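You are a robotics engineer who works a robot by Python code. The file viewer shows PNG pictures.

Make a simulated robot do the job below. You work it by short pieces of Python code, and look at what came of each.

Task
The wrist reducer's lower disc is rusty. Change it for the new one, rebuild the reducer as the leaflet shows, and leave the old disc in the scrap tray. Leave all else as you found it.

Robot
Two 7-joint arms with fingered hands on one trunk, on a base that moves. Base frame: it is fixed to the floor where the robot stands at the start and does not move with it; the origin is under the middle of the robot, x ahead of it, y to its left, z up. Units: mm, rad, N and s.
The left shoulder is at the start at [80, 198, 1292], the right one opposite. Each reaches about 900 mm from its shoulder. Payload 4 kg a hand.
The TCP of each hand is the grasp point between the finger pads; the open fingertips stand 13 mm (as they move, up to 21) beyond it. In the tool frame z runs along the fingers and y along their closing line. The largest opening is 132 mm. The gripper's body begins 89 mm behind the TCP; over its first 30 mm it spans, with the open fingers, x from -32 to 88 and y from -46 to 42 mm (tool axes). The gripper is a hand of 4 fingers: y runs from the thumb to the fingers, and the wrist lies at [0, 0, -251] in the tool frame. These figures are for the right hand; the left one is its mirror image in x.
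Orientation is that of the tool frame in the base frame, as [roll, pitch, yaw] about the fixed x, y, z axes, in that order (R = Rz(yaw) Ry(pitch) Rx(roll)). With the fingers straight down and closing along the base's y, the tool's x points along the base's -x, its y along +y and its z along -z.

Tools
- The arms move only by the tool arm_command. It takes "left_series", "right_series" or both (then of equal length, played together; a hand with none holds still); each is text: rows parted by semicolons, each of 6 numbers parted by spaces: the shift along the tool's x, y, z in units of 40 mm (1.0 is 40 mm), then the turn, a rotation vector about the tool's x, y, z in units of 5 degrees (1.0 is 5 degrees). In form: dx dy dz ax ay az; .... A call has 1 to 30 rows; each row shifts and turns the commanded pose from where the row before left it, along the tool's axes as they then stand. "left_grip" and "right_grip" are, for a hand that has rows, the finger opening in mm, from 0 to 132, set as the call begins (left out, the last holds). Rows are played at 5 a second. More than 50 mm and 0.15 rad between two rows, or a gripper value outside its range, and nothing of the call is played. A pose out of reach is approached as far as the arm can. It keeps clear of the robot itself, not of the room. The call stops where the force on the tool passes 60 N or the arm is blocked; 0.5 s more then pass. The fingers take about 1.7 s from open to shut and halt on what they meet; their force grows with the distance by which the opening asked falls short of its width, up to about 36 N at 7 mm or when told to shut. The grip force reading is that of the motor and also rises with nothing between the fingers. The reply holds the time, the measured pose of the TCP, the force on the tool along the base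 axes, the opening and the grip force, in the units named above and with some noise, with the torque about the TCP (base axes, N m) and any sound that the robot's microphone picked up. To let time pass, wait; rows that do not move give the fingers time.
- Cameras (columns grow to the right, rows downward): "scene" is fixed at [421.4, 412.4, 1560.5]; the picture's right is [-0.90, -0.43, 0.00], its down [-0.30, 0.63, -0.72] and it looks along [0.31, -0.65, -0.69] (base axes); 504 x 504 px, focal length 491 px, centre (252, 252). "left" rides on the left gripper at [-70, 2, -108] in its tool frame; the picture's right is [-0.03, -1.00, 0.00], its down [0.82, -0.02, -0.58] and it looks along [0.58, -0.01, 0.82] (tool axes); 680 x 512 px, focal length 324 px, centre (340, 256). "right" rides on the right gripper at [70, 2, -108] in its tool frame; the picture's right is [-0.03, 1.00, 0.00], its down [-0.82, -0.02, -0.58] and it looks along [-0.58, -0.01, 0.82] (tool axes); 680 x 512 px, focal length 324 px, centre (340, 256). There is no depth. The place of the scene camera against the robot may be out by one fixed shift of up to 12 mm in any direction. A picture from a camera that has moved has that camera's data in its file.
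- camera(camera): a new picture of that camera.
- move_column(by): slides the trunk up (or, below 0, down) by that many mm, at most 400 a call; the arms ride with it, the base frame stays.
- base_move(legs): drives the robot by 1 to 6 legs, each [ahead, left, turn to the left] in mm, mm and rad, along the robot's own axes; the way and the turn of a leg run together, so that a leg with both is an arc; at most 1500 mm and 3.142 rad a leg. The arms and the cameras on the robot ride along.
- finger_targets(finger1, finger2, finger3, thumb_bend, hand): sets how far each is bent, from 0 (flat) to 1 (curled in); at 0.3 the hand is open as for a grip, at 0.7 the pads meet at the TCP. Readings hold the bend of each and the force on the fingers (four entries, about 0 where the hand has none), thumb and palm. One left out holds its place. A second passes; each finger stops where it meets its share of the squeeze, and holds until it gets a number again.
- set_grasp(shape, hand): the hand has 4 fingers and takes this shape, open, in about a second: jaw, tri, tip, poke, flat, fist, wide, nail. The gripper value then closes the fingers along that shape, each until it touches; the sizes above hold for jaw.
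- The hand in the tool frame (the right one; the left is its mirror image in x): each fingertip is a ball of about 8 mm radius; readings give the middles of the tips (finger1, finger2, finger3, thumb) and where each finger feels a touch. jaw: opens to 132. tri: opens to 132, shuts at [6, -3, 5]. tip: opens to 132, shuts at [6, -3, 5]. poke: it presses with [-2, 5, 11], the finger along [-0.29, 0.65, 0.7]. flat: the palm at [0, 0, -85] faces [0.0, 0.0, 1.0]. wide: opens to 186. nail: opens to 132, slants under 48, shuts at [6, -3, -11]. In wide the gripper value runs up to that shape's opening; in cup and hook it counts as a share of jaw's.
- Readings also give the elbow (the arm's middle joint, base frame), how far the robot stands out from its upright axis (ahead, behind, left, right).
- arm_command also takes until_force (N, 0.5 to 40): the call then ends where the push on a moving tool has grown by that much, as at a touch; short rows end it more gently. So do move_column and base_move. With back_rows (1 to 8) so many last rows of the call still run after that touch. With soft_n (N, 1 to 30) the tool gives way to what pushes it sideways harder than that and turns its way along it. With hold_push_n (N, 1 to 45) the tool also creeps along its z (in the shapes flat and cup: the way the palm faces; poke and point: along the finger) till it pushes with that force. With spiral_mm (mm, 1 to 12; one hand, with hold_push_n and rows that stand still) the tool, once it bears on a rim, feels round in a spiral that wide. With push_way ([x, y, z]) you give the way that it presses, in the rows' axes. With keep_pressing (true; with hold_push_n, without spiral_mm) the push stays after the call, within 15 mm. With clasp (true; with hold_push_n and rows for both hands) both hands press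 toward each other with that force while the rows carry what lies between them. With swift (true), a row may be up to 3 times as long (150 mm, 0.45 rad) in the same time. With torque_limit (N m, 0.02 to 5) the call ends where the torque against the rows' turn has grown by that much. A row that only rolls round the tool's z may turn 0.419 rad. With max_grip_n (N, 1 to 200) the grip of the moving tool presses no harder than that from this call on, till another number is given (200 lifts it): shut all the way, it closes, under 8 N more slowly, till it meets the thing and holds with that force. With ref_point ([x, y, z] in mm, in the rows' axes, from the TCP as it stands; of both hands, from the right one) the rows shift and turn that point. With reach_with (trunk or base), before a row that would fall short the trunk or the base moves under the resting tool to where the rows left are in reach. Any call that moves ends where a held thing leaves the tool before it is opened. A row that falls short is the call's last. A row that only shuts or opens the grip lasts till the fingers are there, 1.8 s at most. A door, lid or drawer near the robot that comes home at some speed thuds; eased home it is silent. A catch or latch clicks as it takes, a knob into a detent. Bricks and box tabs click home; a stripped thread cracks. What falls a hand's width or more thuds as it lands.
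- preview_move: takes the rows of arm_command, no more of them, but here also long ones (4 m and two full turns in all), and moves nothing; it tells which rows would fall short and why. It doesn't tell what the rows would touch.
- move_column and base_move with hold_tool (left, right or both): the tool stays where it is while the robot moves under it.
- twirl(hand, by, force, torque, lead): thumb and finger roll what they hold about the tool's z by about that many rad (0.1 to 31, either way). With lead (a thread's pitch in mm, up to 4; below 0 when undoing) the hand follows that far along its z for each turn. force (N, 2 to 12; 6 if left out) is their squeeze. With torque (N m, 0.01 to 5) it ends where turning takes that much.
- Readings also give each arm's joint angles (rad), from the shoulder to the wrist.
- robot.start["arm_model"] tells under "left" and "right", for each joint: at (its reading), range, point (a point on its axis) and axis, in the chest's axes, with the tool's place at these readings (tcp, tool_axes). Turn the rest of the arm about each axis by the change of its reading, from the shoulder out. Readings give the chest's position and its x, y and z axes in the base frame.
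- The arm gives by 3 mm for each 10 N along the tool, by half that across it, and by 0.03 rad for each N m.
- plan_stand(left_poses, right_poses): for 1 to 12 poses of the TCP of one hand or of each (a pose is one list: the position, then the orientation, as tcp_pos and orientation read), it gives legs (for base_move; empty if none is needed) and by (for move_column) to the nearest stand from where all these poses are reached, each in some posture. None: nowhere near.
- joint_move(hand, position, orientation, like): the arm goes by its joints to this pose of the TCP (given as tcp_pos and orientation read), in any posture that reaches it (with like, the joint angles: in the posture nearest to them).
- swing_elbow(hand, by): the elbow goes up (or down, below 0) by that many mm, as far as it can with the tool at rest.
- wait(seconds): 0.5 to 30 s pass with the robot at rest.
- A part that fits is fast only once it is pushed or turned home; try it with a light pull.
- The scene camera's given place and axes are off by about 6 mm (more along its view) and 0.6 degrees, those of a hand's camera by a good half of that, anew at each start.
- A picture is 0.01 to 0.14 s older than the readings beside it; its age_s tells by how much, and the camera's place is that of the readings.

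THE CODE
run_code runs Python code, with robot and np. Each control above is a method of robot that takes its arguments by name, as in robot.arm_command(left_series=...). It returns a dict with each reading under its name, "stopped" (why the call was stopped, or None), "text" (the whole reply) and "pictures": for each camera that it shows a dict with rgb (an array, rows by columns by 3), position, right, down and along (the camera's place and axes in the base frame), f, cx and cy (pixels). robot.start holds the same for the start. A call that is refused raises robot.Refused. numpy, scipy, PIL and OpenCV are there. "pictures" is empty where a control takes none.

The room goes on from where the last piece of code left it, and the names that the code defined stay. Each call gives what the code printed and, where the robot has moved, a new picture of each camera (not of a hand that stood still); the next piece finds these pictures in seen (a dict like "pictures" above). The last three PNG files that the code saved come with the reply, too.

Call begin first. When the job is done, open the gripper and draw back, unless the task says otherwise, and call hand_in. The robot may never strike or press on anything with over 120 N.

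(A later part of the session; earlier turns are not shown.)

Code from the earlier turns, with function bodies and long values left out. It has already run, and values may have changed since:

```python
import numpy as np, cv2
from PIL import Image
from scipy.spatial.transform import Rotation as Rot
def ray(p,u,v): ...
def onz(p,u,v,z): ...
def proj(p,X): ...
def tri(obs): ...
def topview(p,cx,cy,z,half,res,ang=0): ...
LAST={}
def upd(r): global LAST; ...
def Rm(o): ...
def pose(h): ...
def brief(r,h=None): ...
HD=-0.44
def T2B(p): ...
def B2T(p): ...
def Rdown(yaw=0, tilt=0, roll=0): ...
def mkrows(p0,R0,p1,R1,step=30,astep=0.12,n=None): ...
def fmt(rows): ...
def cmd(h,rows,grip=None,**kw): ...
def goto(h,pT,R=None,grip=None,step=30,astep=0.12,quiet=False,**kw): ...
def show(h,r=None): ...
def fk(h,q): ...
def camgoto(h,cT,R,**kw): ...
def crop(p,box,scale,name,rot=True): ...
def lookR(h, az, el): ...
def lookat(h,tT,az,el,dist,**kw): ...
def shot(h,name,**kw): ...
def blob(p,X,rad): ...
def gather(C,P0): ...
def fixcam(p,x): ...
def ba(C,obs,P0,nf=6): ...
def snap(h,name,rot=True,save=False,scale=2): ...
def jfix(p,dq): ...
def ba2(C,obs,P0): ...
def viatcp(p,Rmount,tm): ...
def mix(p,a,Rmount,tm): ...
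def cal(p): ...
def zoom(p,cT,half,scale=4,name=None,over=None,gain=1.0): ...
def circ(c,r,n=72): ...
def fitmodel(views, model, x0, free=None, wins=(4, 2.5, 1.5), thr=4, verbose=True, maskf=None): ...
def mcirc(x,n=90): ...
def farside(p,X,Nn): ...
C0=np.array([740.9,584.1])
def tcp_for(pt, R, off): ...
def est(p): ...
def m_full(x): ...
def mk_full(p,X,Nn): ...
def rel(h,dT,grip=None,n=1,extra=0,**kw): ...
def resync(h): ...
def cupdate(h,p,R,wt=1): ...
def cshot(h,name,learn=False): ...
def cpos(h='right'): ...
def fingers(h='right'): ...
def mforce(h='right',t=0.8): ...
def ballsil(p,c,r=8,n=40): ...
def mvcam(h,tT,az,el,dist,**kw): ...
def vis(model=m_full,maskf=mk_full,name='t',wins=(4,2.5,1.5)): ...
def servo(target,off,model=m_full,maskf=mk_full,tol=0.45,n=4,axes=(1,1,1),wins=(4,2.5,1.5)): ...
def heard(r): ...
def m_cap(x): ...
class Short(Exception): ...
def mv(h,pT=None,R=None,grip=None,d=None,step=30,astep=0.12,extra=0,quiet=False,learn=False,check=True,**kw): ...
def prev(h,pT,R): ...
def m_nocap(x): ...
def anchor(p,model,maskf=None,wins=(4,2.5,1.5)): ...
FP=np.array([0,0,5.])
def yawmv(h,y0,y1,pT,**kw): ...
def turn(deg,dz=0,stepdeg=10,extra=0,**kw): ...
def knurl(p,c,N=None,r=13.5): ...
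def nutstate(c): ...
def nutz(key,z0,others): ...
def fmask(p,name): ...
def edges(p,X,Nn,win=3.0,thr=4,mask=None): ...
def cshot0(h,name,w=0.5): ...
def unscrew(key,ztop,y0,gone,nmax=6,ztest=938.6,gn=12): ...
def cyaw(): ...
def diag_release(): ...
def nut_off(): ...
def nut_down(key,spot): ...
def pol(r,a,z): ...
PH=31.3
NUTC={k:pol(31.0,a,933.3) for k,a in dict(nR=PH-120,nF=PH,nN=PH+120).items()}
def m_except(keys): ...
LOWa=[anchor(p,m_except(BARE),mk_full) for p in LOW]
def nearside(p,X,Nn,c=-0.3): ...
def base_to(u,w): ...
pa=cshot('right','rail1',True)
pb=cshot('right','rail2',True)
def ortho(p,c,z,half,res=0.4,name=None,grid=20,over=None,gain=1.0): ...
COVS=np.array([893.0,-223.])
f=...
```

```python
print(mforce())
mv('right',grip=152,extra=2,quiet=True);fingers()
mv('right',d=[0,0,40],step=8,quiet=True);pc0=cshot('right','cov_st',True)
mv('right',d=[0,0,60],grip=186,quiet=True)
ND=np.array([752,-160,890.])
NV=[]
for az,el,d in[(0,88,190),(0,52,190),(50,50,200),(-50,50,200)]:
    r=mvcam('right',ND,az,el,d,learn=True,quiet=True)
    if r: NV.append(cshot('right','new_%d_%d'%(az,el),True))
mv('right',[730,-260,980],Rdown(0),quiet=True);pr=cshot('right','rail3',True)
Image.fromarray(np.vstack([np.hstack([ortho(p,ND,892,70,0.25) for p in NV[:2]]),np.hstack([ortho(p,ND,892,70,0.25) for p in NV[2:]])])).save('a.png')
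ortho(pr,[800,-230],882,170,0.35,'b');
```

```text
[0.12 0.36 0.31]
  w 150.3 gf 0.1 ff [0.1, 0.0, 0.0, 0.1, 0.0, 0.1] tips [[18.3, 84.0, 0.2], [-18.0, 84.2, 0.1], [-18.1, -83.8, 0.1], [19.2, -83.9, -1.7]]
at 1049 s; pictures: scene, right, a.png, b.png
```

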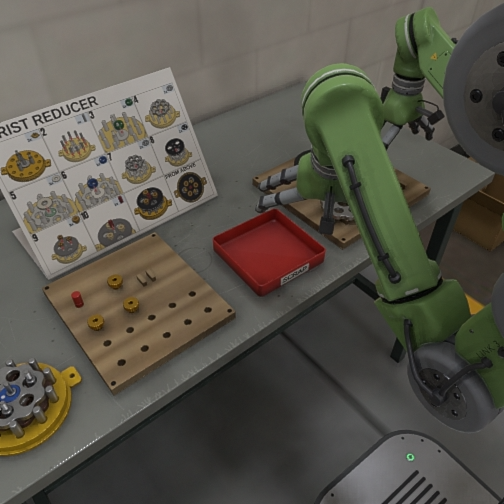

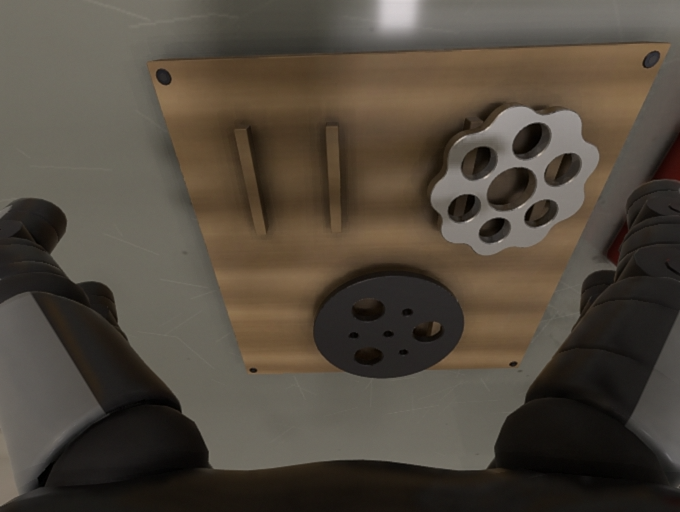

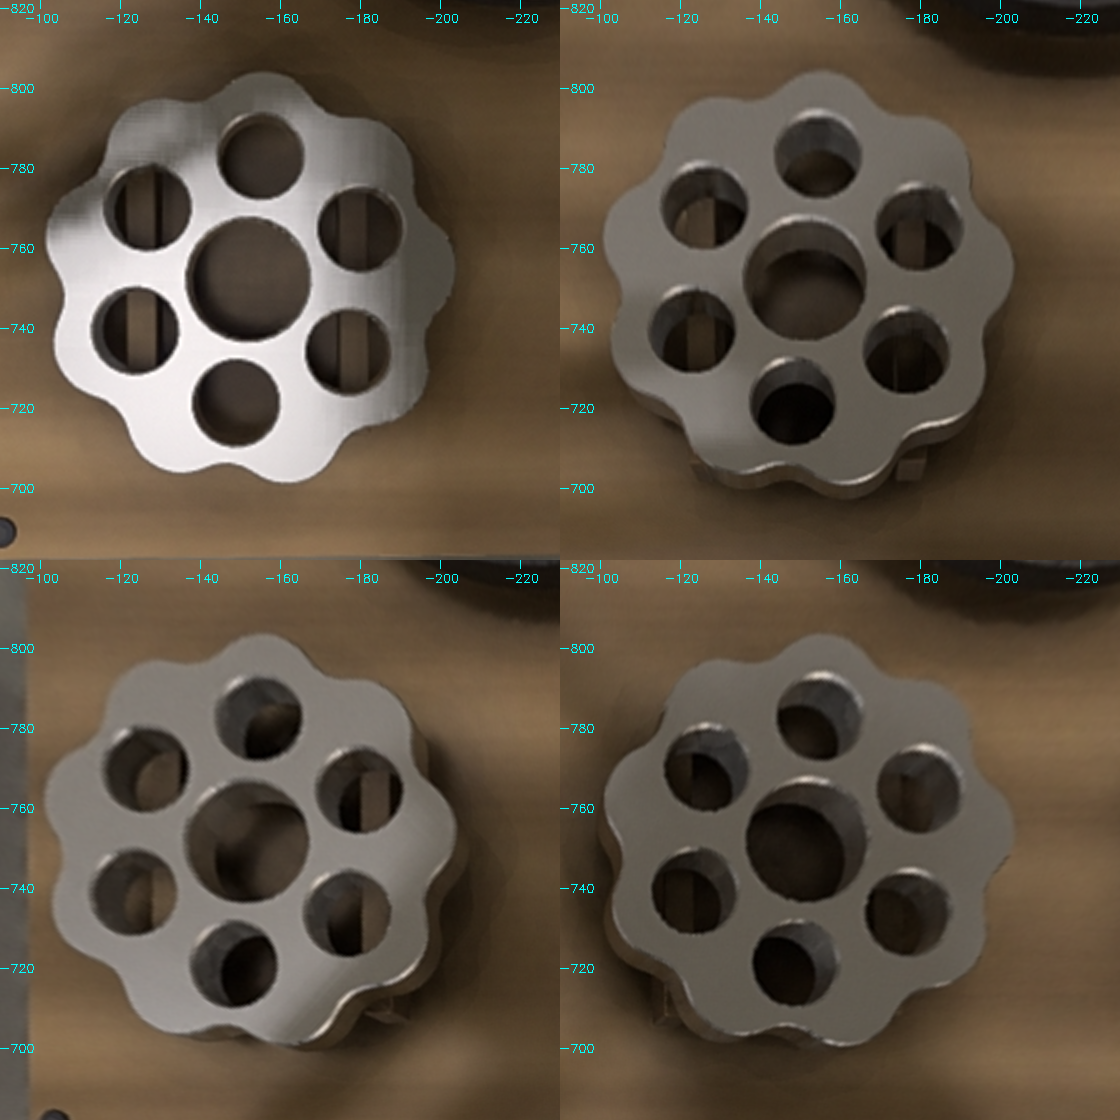

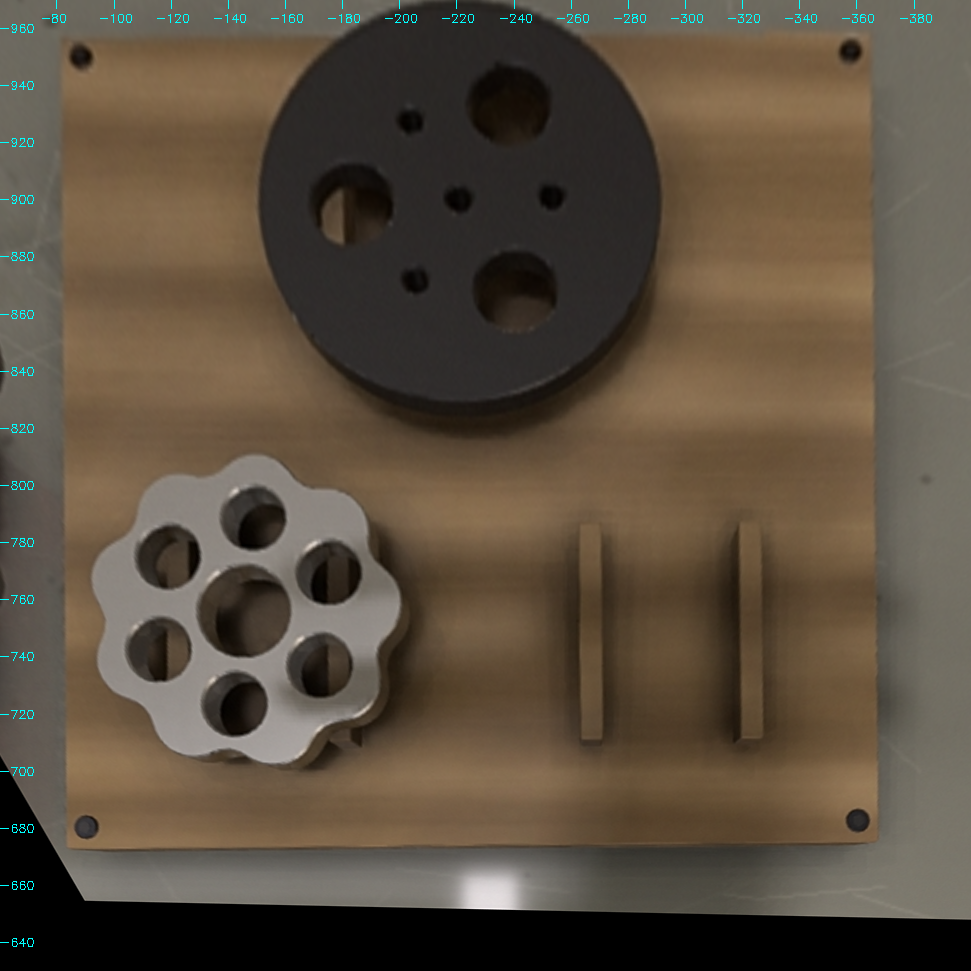

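```python
def cyc(Rp,rr,e,n=216):
    t=np.arange(n)*2*np.pi/n
    P=np.stack([Rp*np.cos(t)-e*np.cos(10*t),Rp*np.sin(t)-e*np.sin(10*t)],-1)
    T=np.stack([-Rp*np.sin(t)+10*e*np.sin(10*t),Rp*np.cos(t)-10*e*np.cos(10*t)],-1);T/=np.linalg.norm(T,axis=1)[:,None]
    Nn=np.stack([T[:,1],-T[:,0]],-1)
    return P-rr*Nn,Nn     # valley at angle 0
def m_disc_full(x):
    # x: cx,cy,z,phase(valley,deg),e,rr,holephase(rel),rh,rc,Rh
    P,Nn=cyc(55,x[5],x[4]);P=np.c_[P,np.zeros(len(P))];Nn=np.c_[Nn,np.zeros(len(P))]
    parts=[(P,Nn),mcirc([0,0,0,x[8]],48)]+[mcirc([x[9]*np.cos(np.radians(x[6]+60*k)),x[9]*np.sin(np.radians(x[6]+60*k)),0,x[7]],36) for k in range(6)]
    Rz=Rot.from_euler('z',np.radians(x[3])).as_matrix()
    return np.vstack([a for a,b in parts])@Rz.T+x[:3],np.vstack([b for a,b in parts])@Rz.T
x0=[752.3,-152,893,174,2.7,6,0,10.8,15.5,31]
xd=fitmodel(NV,m_disc_full,x0,wins=(4,2.5,1.5))
for p in NV: fitmodel([p],m_disc_full,xd,free=[0,1,3,4,5,6,7,8,9],wins=(2.5,1.5))
Image.fromarray(np.hstack([ortho(p,xd[:2],xd[2],62,0.18,over=[(m_disc_full(xd)[0],(0,255,0))]) for p in NV[:2]])).save('a.png')
```

```text
fit [ 751.77 -151.74  891.84  174.2     2.93    5.9     0.13   10.59   15.25   30.92] n [446, 462, 478, 478] of 480 med|r| 0.35
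fit [ 752.09 -152.08  891.84  174.31    2.93    5.99    0.02   10.93   15.7    31.  ] n [478] of 480 med|r| 0.18
fit [ 752.01 -151.46  891.84  174.33    3.01    5.77    0.01   10.48   15.2    30.99] n [468] of 480 med|r| 0.24
fit [ 751.5  -151.74  891.84  174.41    2.95    5.9    -0.04   10.67   15.36   30.94] n [479] of 480 med|r| 0.27
fit [ 751.56 -151.76  891.84  174.19    2.92    5.9     0.05   10.43   15.05   30.83] n [463] of 480 med|r| 0.21
at 1049 s; pictures: a.png
```

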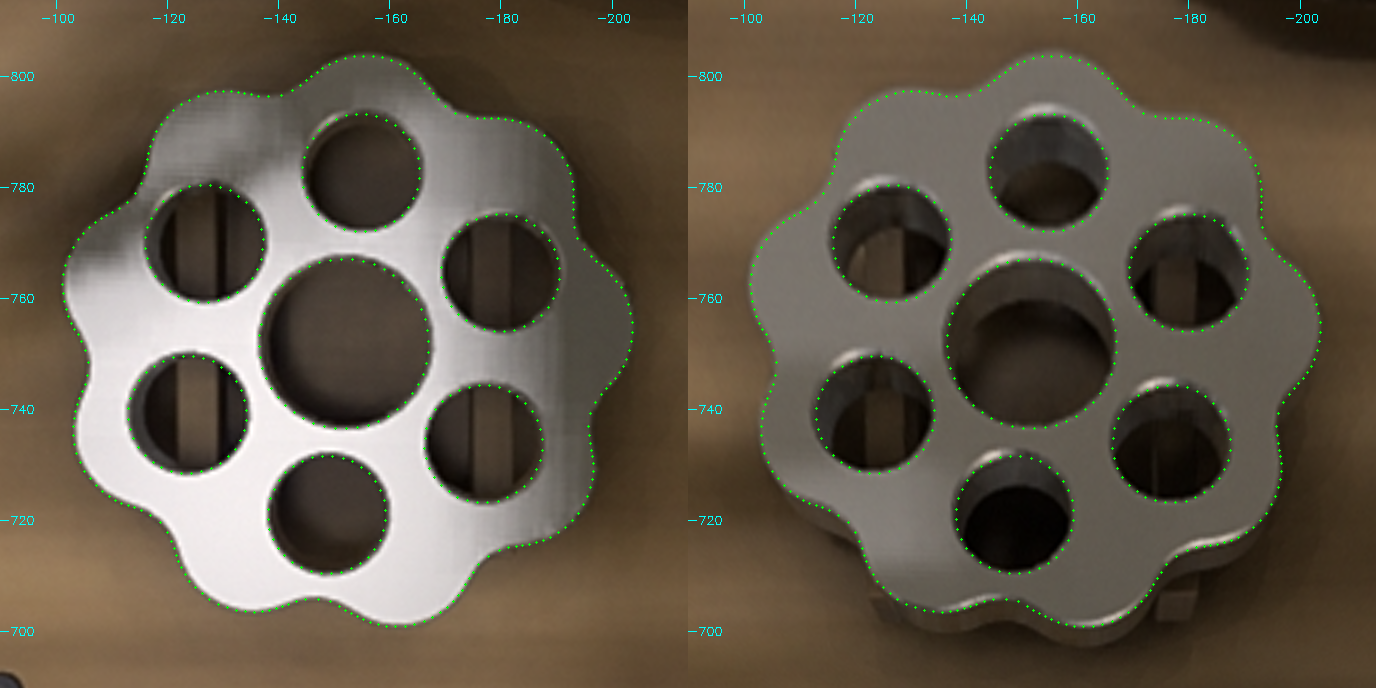

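```python
NEWD=xd.copy()
mv('right',[740,-135,1000],Rdown(0),quiet=True)
base_to(245,693)
OV=[]
for az,el,d in[(0,88,180),(0,52,190),(60,48,195),(-60,48,195)]:
    r=mvcam('right',[*C0,900],az,el,d,learn=True,quiet=True)
    if r: OV.append(cshot('right','open_%d_%d'%(az,el),True))
def m_studs(x):
    parts=[mcirc([*C0,924.34,2.9],24)]+[mcirc([*NUTC[k][:2],925.0,3.03],24) for k in NUTC]+[mcirc([*pol(86.58,a,856.7),4.4],30) for a in(PH+60,PH+240)]
    return np.vstack([a for a,b in parts])+x[:3],np.vstack([b for a,b in parts])
OVa=[anchor(p,m_studs,None) for p in OV]
for n,p in zip('abc',OVa): zoom(p,[*C0,895],140,4,n,gain=1.2,over=[(m_studs(np.zeros(3))[0],(0,255,0))])
```

```text
base None [] [ 241.    696.93 1421.8 ] [512.0, 528.9, -0.449]
anchor [ 0.95  0.29 -1.28]
anchor [ 0.43 -0.58 -0.46]
anchor [0.78 0.18 0.6 ]
anchor [ 0.45 -1.55 -0.02]
at 1072 s; pictures: scene, right, left, a.png, b.png, c.png
```

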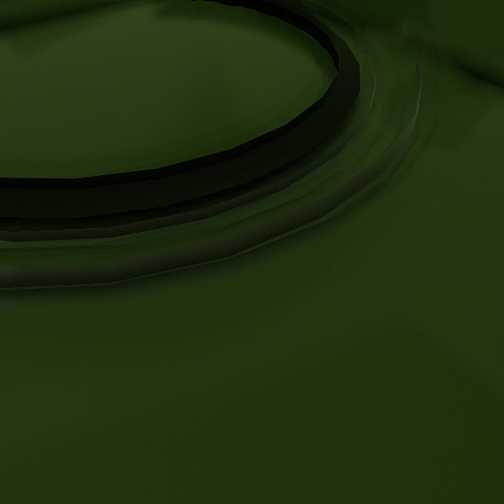

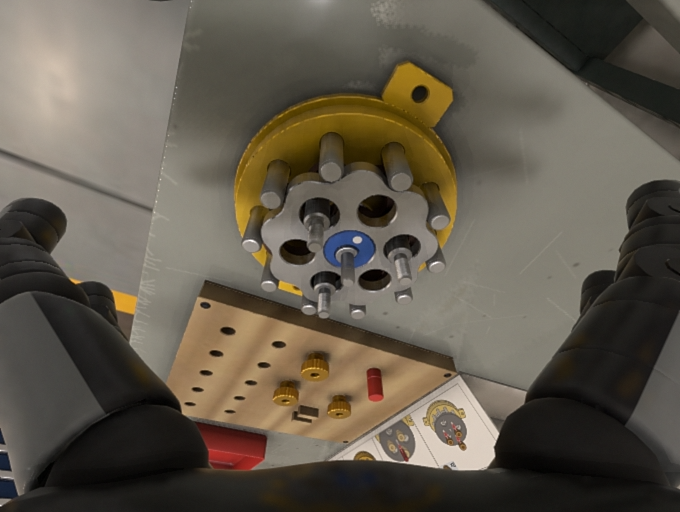

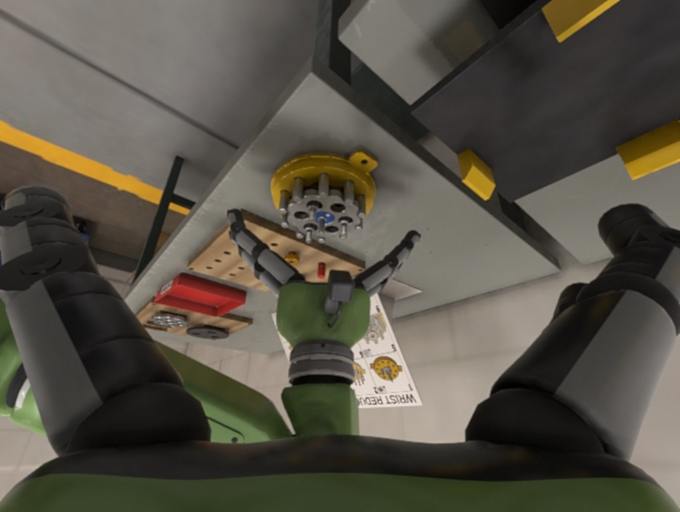

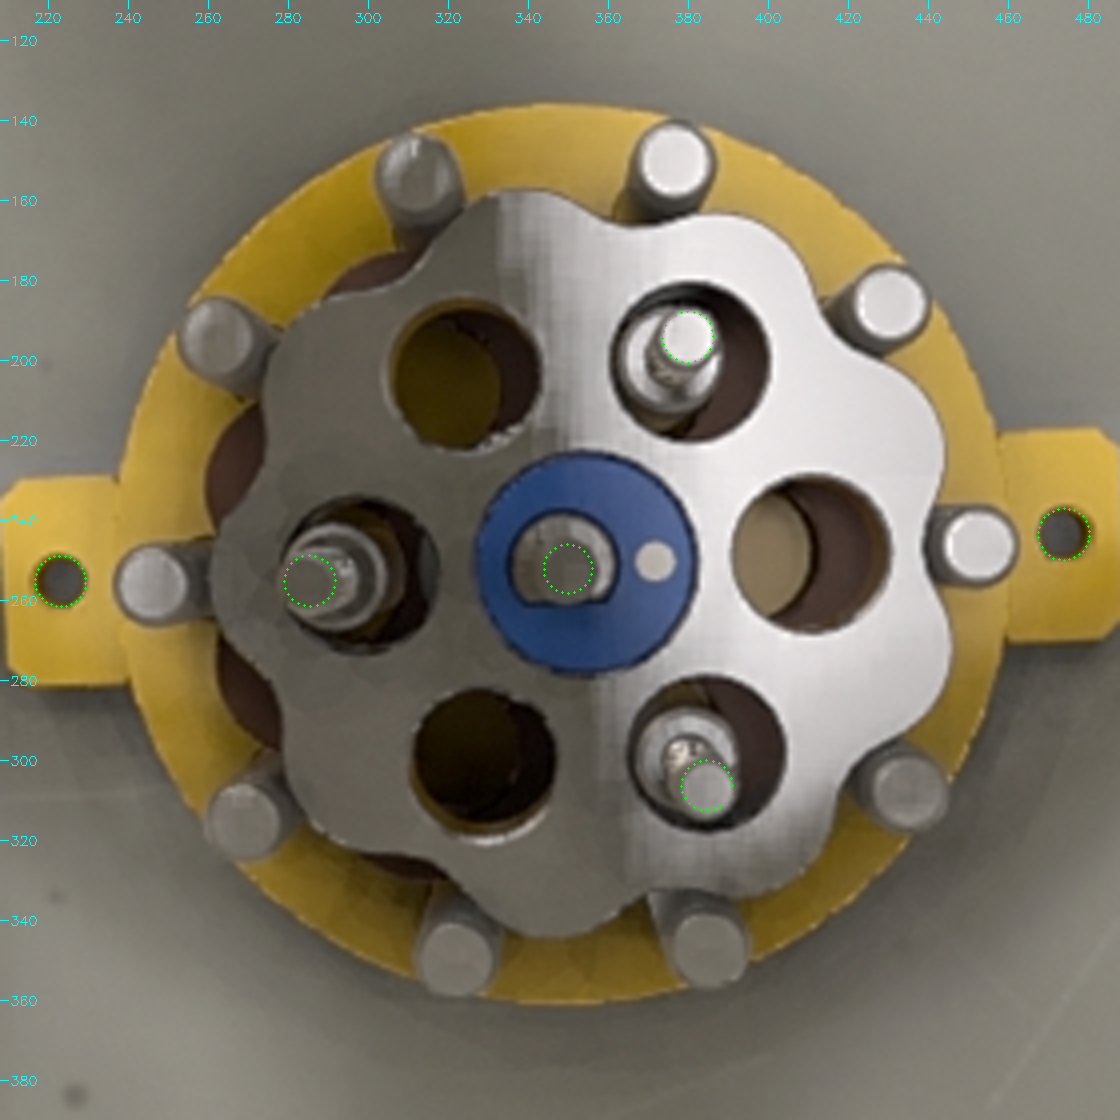

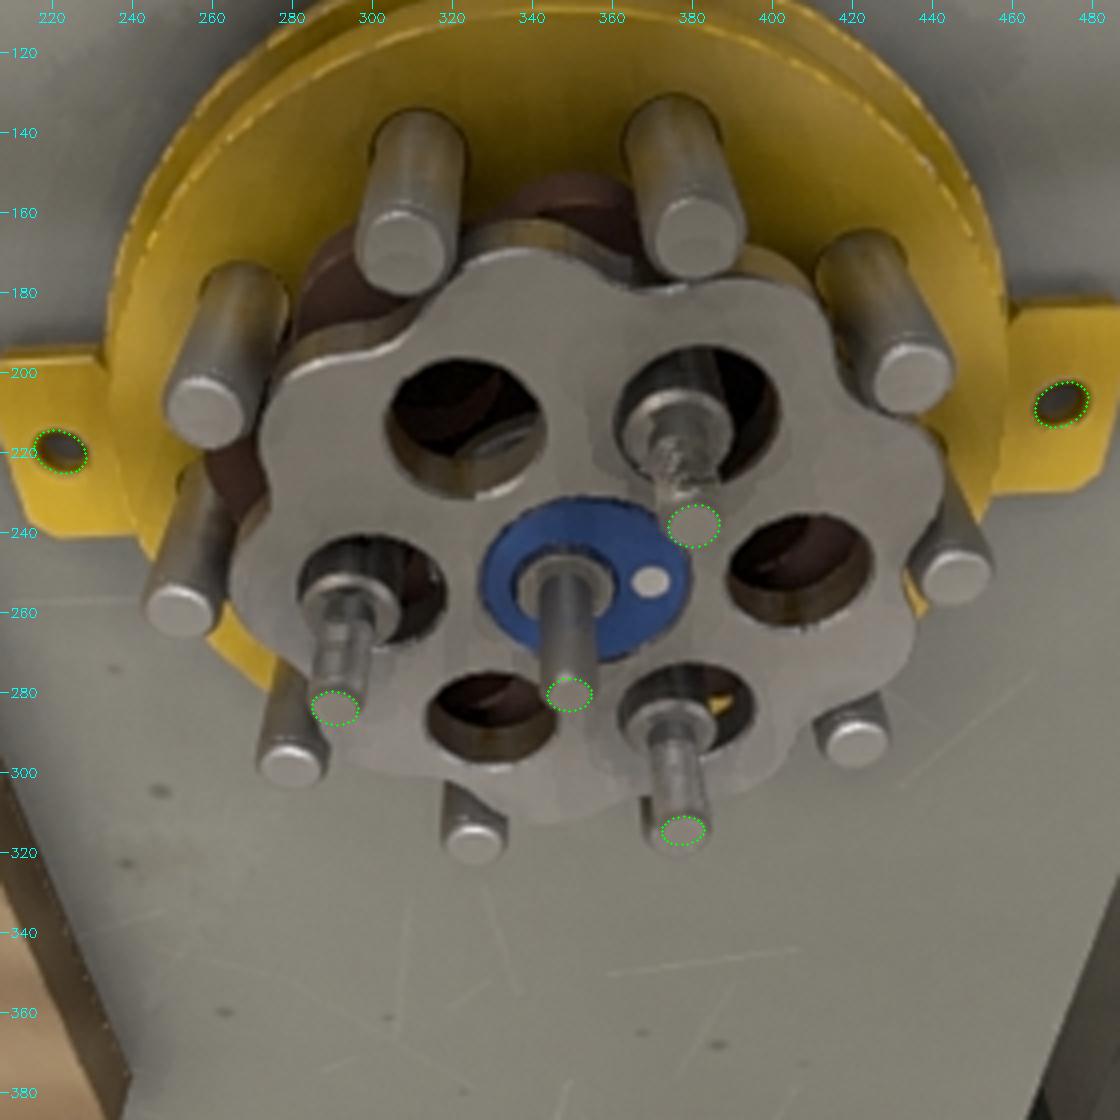

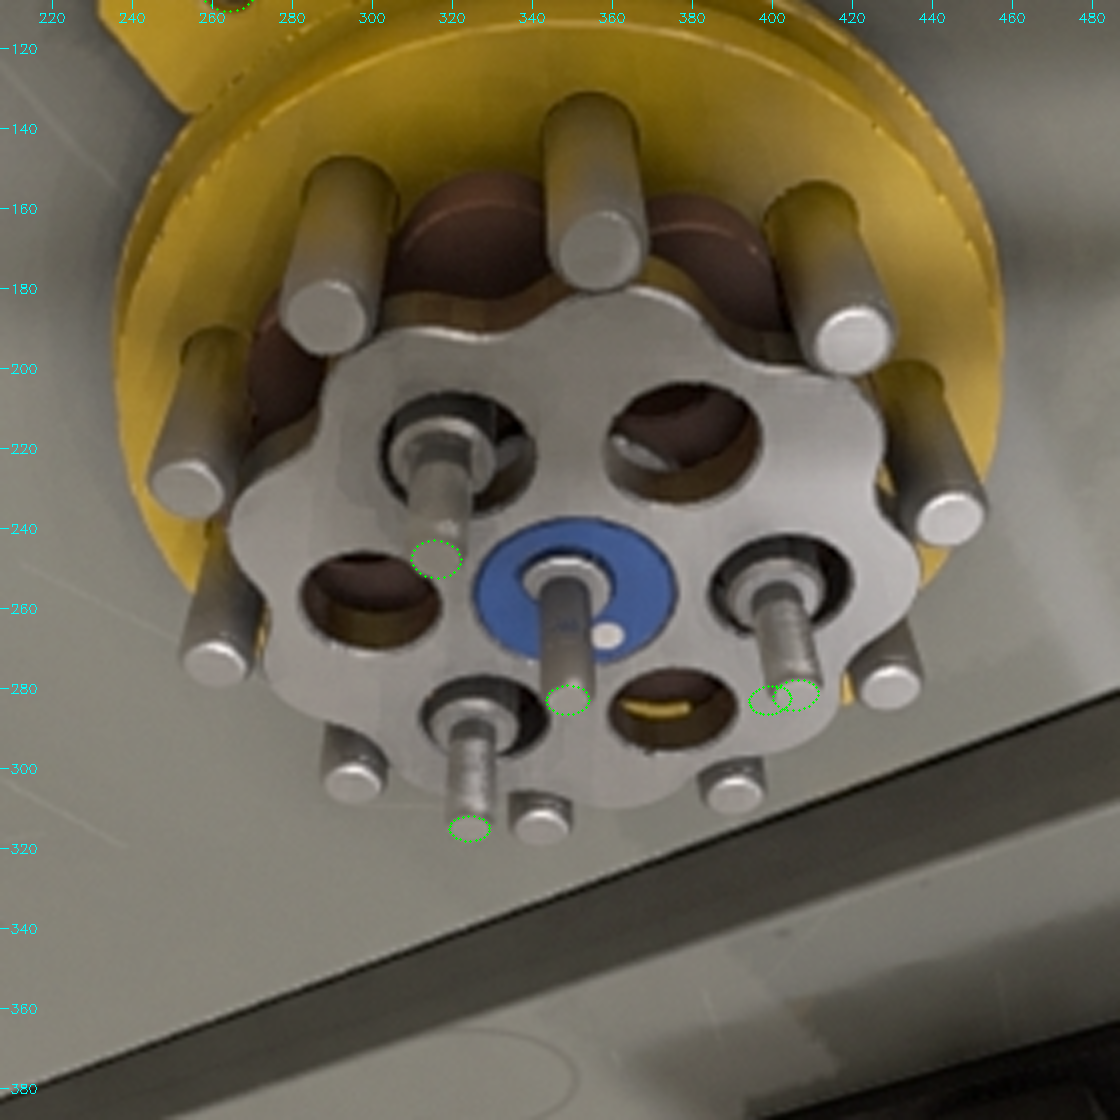

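```python
def m_pins(x):  # Rp,z,r,phase
    parts=[mcirc([*pol(x[0],x[3]+36*k,x[1]),x[2]],24) for k in range(10)]
    return np.vstack([a for a,b in parts]),np.vstack([b for a,b in parts])
pn=fitmodel(OVa,m_pins,[55.5,904,4.5,91.3],wins=(4,2,1.5))
ud=fitmodel(OVa,m_disc_full,[C0[0],C0[1]+3,897,91.3,3,5.9,0,10.6,15.25,31],free=[0,1,2,3],wins=(4,2,1.5))
print(ud[:2]-C0)
bc=fitmodel(OVa,mcirc,[*ud[:3],15],wins=(3,1.5))
dot=fitmodel(OVa,mcirc,[C0[0],C0[1]+12,ud[2],2.7],wins=(3,1.5));print(dot[:2]-C0)
sh=fitmodel(OVa[:1],mcirc,[*C0,ud[2],7.3],free=[0,1,3],wins=(2,1.5))
for k in NUTC: fitmodel(OVa,mcirc,[*NUTC[k][:2],905,7],free=[2,3],wins=(3,1.5),maskf=farside)
ortho(OVa[0],C0,ud[2],75,0.14,'a',over=[(m_disc_full(ud)[0],(0,255,0)),(mcirc(sh,40)[0],(255,0,0))],grid=10)
zoom(OVa[1],[*C0,895],140,4,'b',over=[(m_disc_full(ud)[0],(0,255,0)),(m_pins(pn)[0],(255,0,0))]);
```

```text
fit [ 56.2  903.21   4.77  91.35] n [214, 219, 234, 222] of 240 med|r| 0.35
fit [740.76 587.1  900.5   91.27   3.     5.9    0.    10.6   15.25  31.  ] n [409, 430, 445, 422] of 480 med|r| 0.45
[-0.14  3.  ]
fit [740.83 587.15 900.68  15.75] n [89, 76, 82, 82] of 90 med|r| 0.22
fit [740.75 596.71 900.78   2.64] n [90, 90, 90, 90] of 90 med|r| 0.11
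[-0.15 12.61]
fit [741.05 583.85 900.5    6.78] n [77] of 90 med|r| 0.14
fit [741.6  553.11 904.42   7.23] n [46, 33, 31, 27] of 90 med|r| 0.27
fit [767.39 600.21 904.26   7.36] n [26, 36, 34, 31] of 90 med|r| 0.28
fit [713.71 598.99 905.85   6.5 ] n [47, 32, 31, 33] of 90 med|r| 0.50
at 1072 s; pictures: a.png, b.png
```

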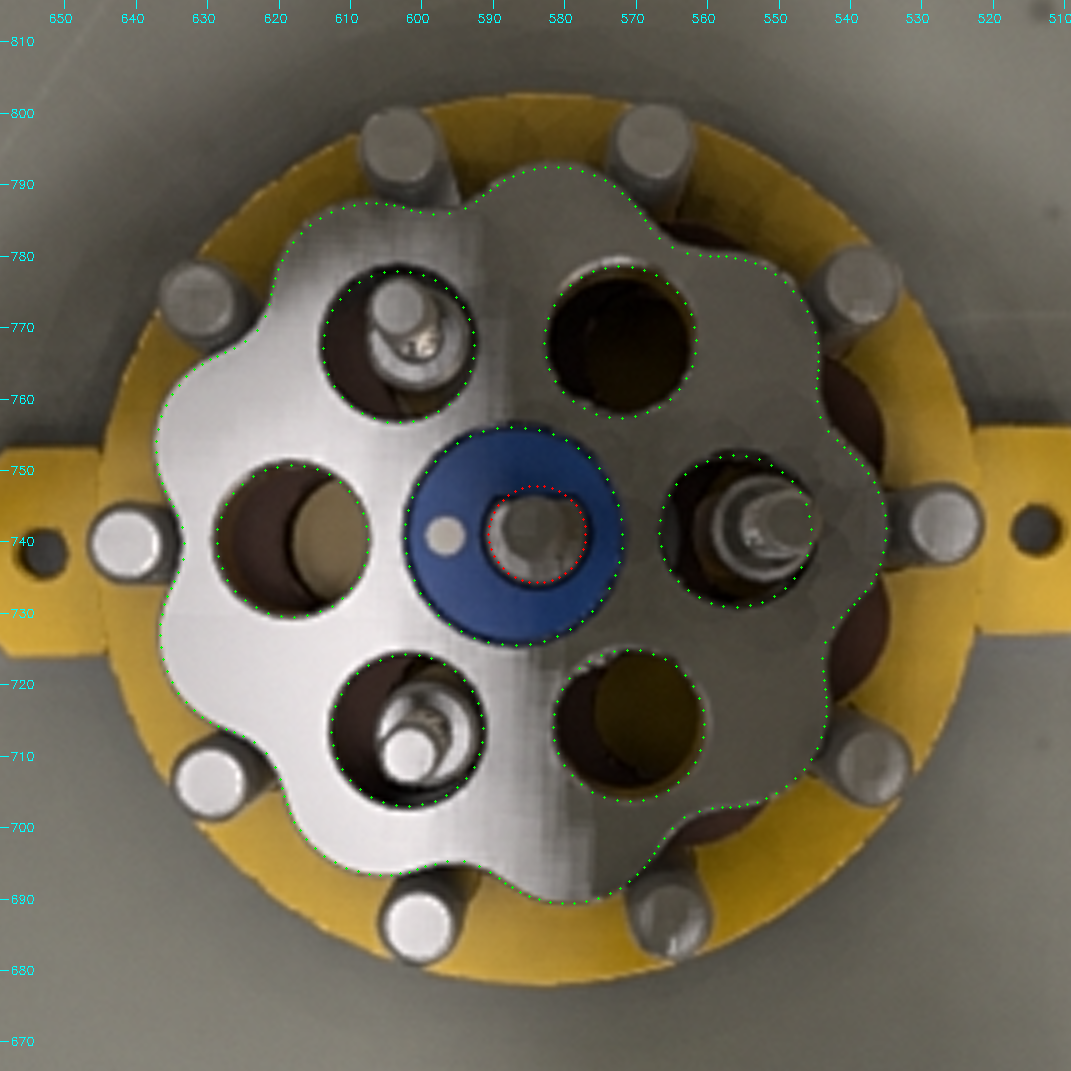

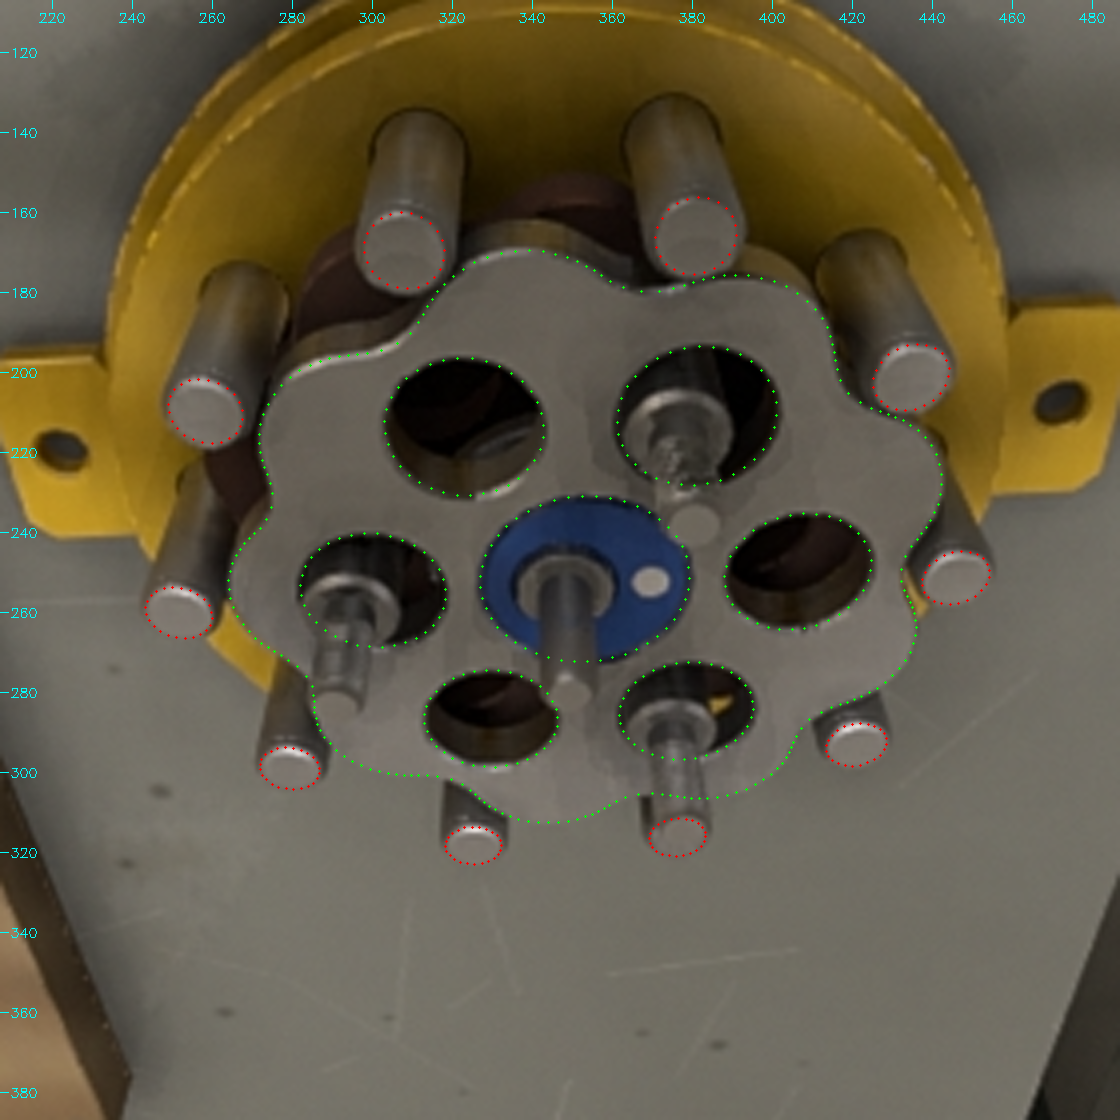

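```python
def m_rim(x):
    P,Nn=cyc(55,5.9,3,360);P=np.c_[P,np.zeros(len(P))];Nn=np.c_[Nn,np.zeros(len(P))]
    Rz=Rot.from_euler('z',np.radians(x[3])).as_matrix();return P@Rz.T+x[:3],Nn@Rz.T
LD=pol(3,271.3,0)[:2];UD=pol(3,91.3,0)[:2]
def nearrad(p,X,Nn):
    d=(X-p['position'])[:,:2];d/=np.linalg.norm(d,axis=1)[:,None];r=X[:,:2]-C0;r/=np.linalg.norm(r,axis=1)[:,None];return (d*r).sum(1)<-0.6
ov=[]
for c,ph,z in[(LD,271.3,886.5),(LD,271.3,876.5),(UD,91.3,890.6)]:
    f=fitmodel(LOWa,m_rim,[*c,z,ph],free=[2],wins=(5,3,1.5),maskf=nearrad,thr=2)
    X,Nn=m_rim(f);ov.append((X[nearrad(LOWa[1],X,Nn)],(0,255,0)))
zoom(LOWa[1],[*C0,885],110,6,'a',gain=1.8,over=ov)
P,_=cyc(55,5.9,3,1440)
pins=np.array([[56*np.cos(np.radians(36*k)),56*np.sin(np.radians(36*k))] for k in range(10)])
for k in range(3):
    # frame: tool y along pin k ; disc thrown along angle 0
    a=np.radians(36*k);ey=np.array([np.cos(a),np.sin(a)]);ex=np.array([-np.sin(a),np.cos(a)])
    Q=np.c_[(P+[3,0])@ex,(P+[3,0])@ey];pp=np.c_[pins@ex,pins@ey]
    for sx in(18,-18):
        for sy in(1,-1):
            m=(abs(Q[:,0]-sx)<6)&(Q[:,1]*sy>0);yy=Q[m,1]*sy+np.sqrt(36-(Q[m,0]-sx)**2);i=yy.argmax();c=np.array([sx,sy*yy[i]])
            print(k,c,'normal x %.2f'%((sx-Q[m,0][i])/6),'pin gap %.1f'%(np.linalg.norm(pp-c,axis=1).min()-6))
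```

```text
fit [740.97 581.1  885.98 271.3 ] n [55, 47] of 360 med|r| 0.47
fit [740.97 581.1  875.93 271.3 ] n [37, 48] of 360 med|r| 0.40
fit [740.83 587.1  890.9   91.3 ] n [65, 58] of 360 med|r| 0.25
0 [18.   58.18] normal x 0.24 pin gap 12.1
0 [ 18.  -45.9] normal x 0.26 pin gap 8.9
0 [-18.    58.18] normal x -0.24 pin gap 12.1
0 [-18.  -45.9] normal x -0.26 pin gap 8.9
1 [18.   56.78] normal x 0.22 pin gap 12.0
1 [ 18.   -48.28] normal x -0.13 pin gap 9.2
1 [-18.    58.21] normal x -0.27 pin gap 12.1
1 [-18.   -50.33] normal x -0.67 pin gap 9.7
2 [18.   54.37] normal x 0.17 pin gap 11.5
2 [ 18.   -51.41] normal x 0.05 pin gap 10.1
2 [-18.    56.85] normal x -0.34 pin gap 12.0
2 [-18.   -54.24] normal x -0.47 pin gap 11.4
at 1072 s; pictures: a.png
```

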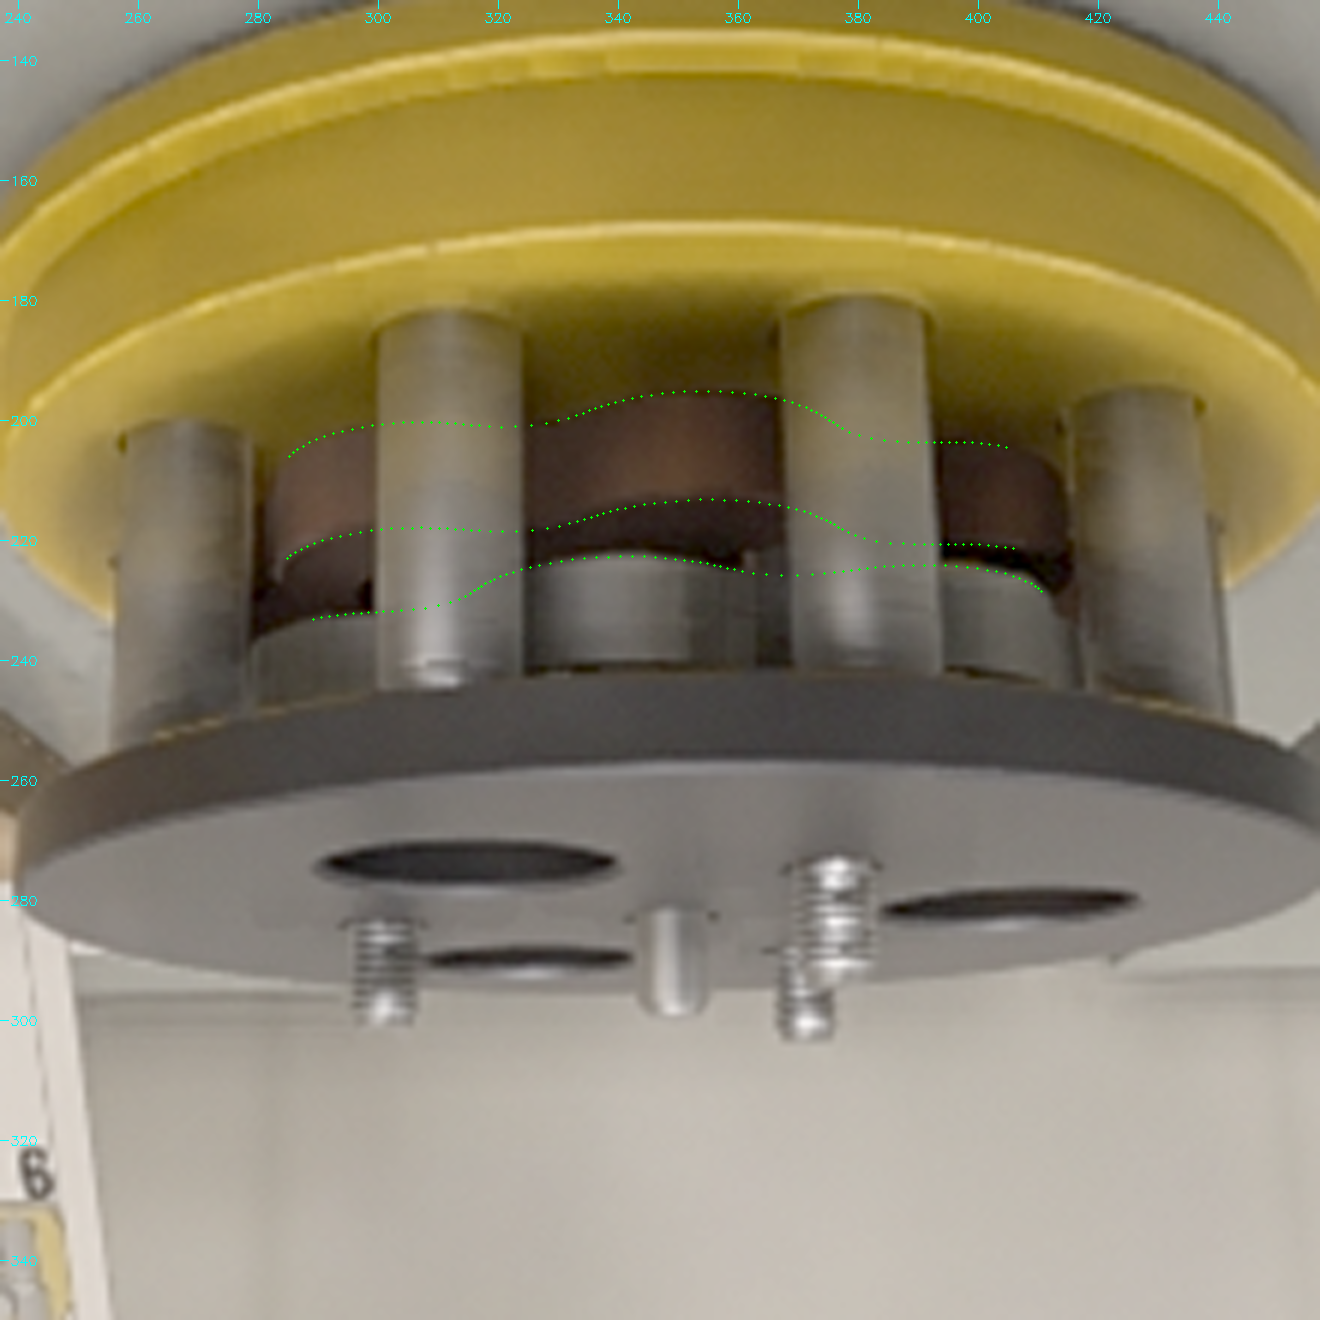

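```python
upd(robot.set_grasp(shape='jaw',hand='right'))
G_U=pol(6.1,91.3,896.5);Rg=Rdown(np.radians(1.3))
mv('right',[G_U[0],G_U[1],960],Rg,grip=101,learn=True,extra=2)
mv('right',[G_U[0],G_U[1],925],step=8,learn=True,quiet=True)
p,e,R,x=servo([G_U[0],G_U[1],920],FP,m_studs,None,n=3);fingers()
r=mv('right',d=[0,0,-14],step=2.5,until_force=2.5,quiet=True)
p,e,R,x=servo([G_U[0],G_U[1],906],FP,m_studs,None,n=2)
r=mv('right',d=[0,0,G_U[2]-(e+R@FP)[2]],step=1.5,until_force=2.5)
p,e,R,x=vis(m_studs,None);print(e+R@FP,np.degrees(np.arctan2(-R[1,0],-R[0,0])),mforce());fingers()
Image.fromarray(p['rgb']).resize((1360,1024),Image.LANCZOS).save('a.png')
```

```text
right T=[740.51 589.35 960.2 ] yaw=1.2 zax=[0.002, 0.004, -1.0] F=[ 0.8  0.  -0.2] M=[0.03 0.   0.02] w=100.6 gf=0.0 stop=None
  servo at [740.08 591.39 919.82] err [ 0.68 -1.2   0.18] off [ 0.65 -0.37 -0.39]
  servo at [740.53 590.4  920.32] err [ 0.23 -0.2  -0.32] off [ 0.35 -0.8  -0.05]
  w 100.6 gf 0.0 ff [0.1, 0.0, 0.1, 0.1, 0.0, 0.1] tips [[17.6, 57.8, 3.3], [-18.0, 58.2, 5.2], [-17.8, -58.5, 4.6], [17.9, -59.0, 5.0]]
  servo at [740.25 588.97 906.34] err [ 0.51  1.22 -0.34] off [ 0.51 -0.58 -0.22]
  servo at [743.03 590.37 903.66] err [-2.27 -0.17  2.34] off [-0.72 -0.74  2.55]
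right T=[741.38 590.53 904.2 ] yaw=1.2 zax=[0.002, 0.004, -1.0] F=[0.  0.7 0.2] M=[ 0.02 -0.02  0.01] w=100.6 gf=0.1 stop=None
[741.32 590.82 898.48] 1.2843774054697126 [ 0.02 -0.13  0.14]
  w 100.6 gf 0.1 ff [0.0, 0.1, 0.1, 0.1, 0.0, 0.0] tips [[17.6, 57.8, 3.3], [-18.0, 58.2, 5.2], [-17.8, -58.5, 4.6], [17.9, -59.0, 5.0]]
at 1085 s; pictures: scene, right, a.png
```

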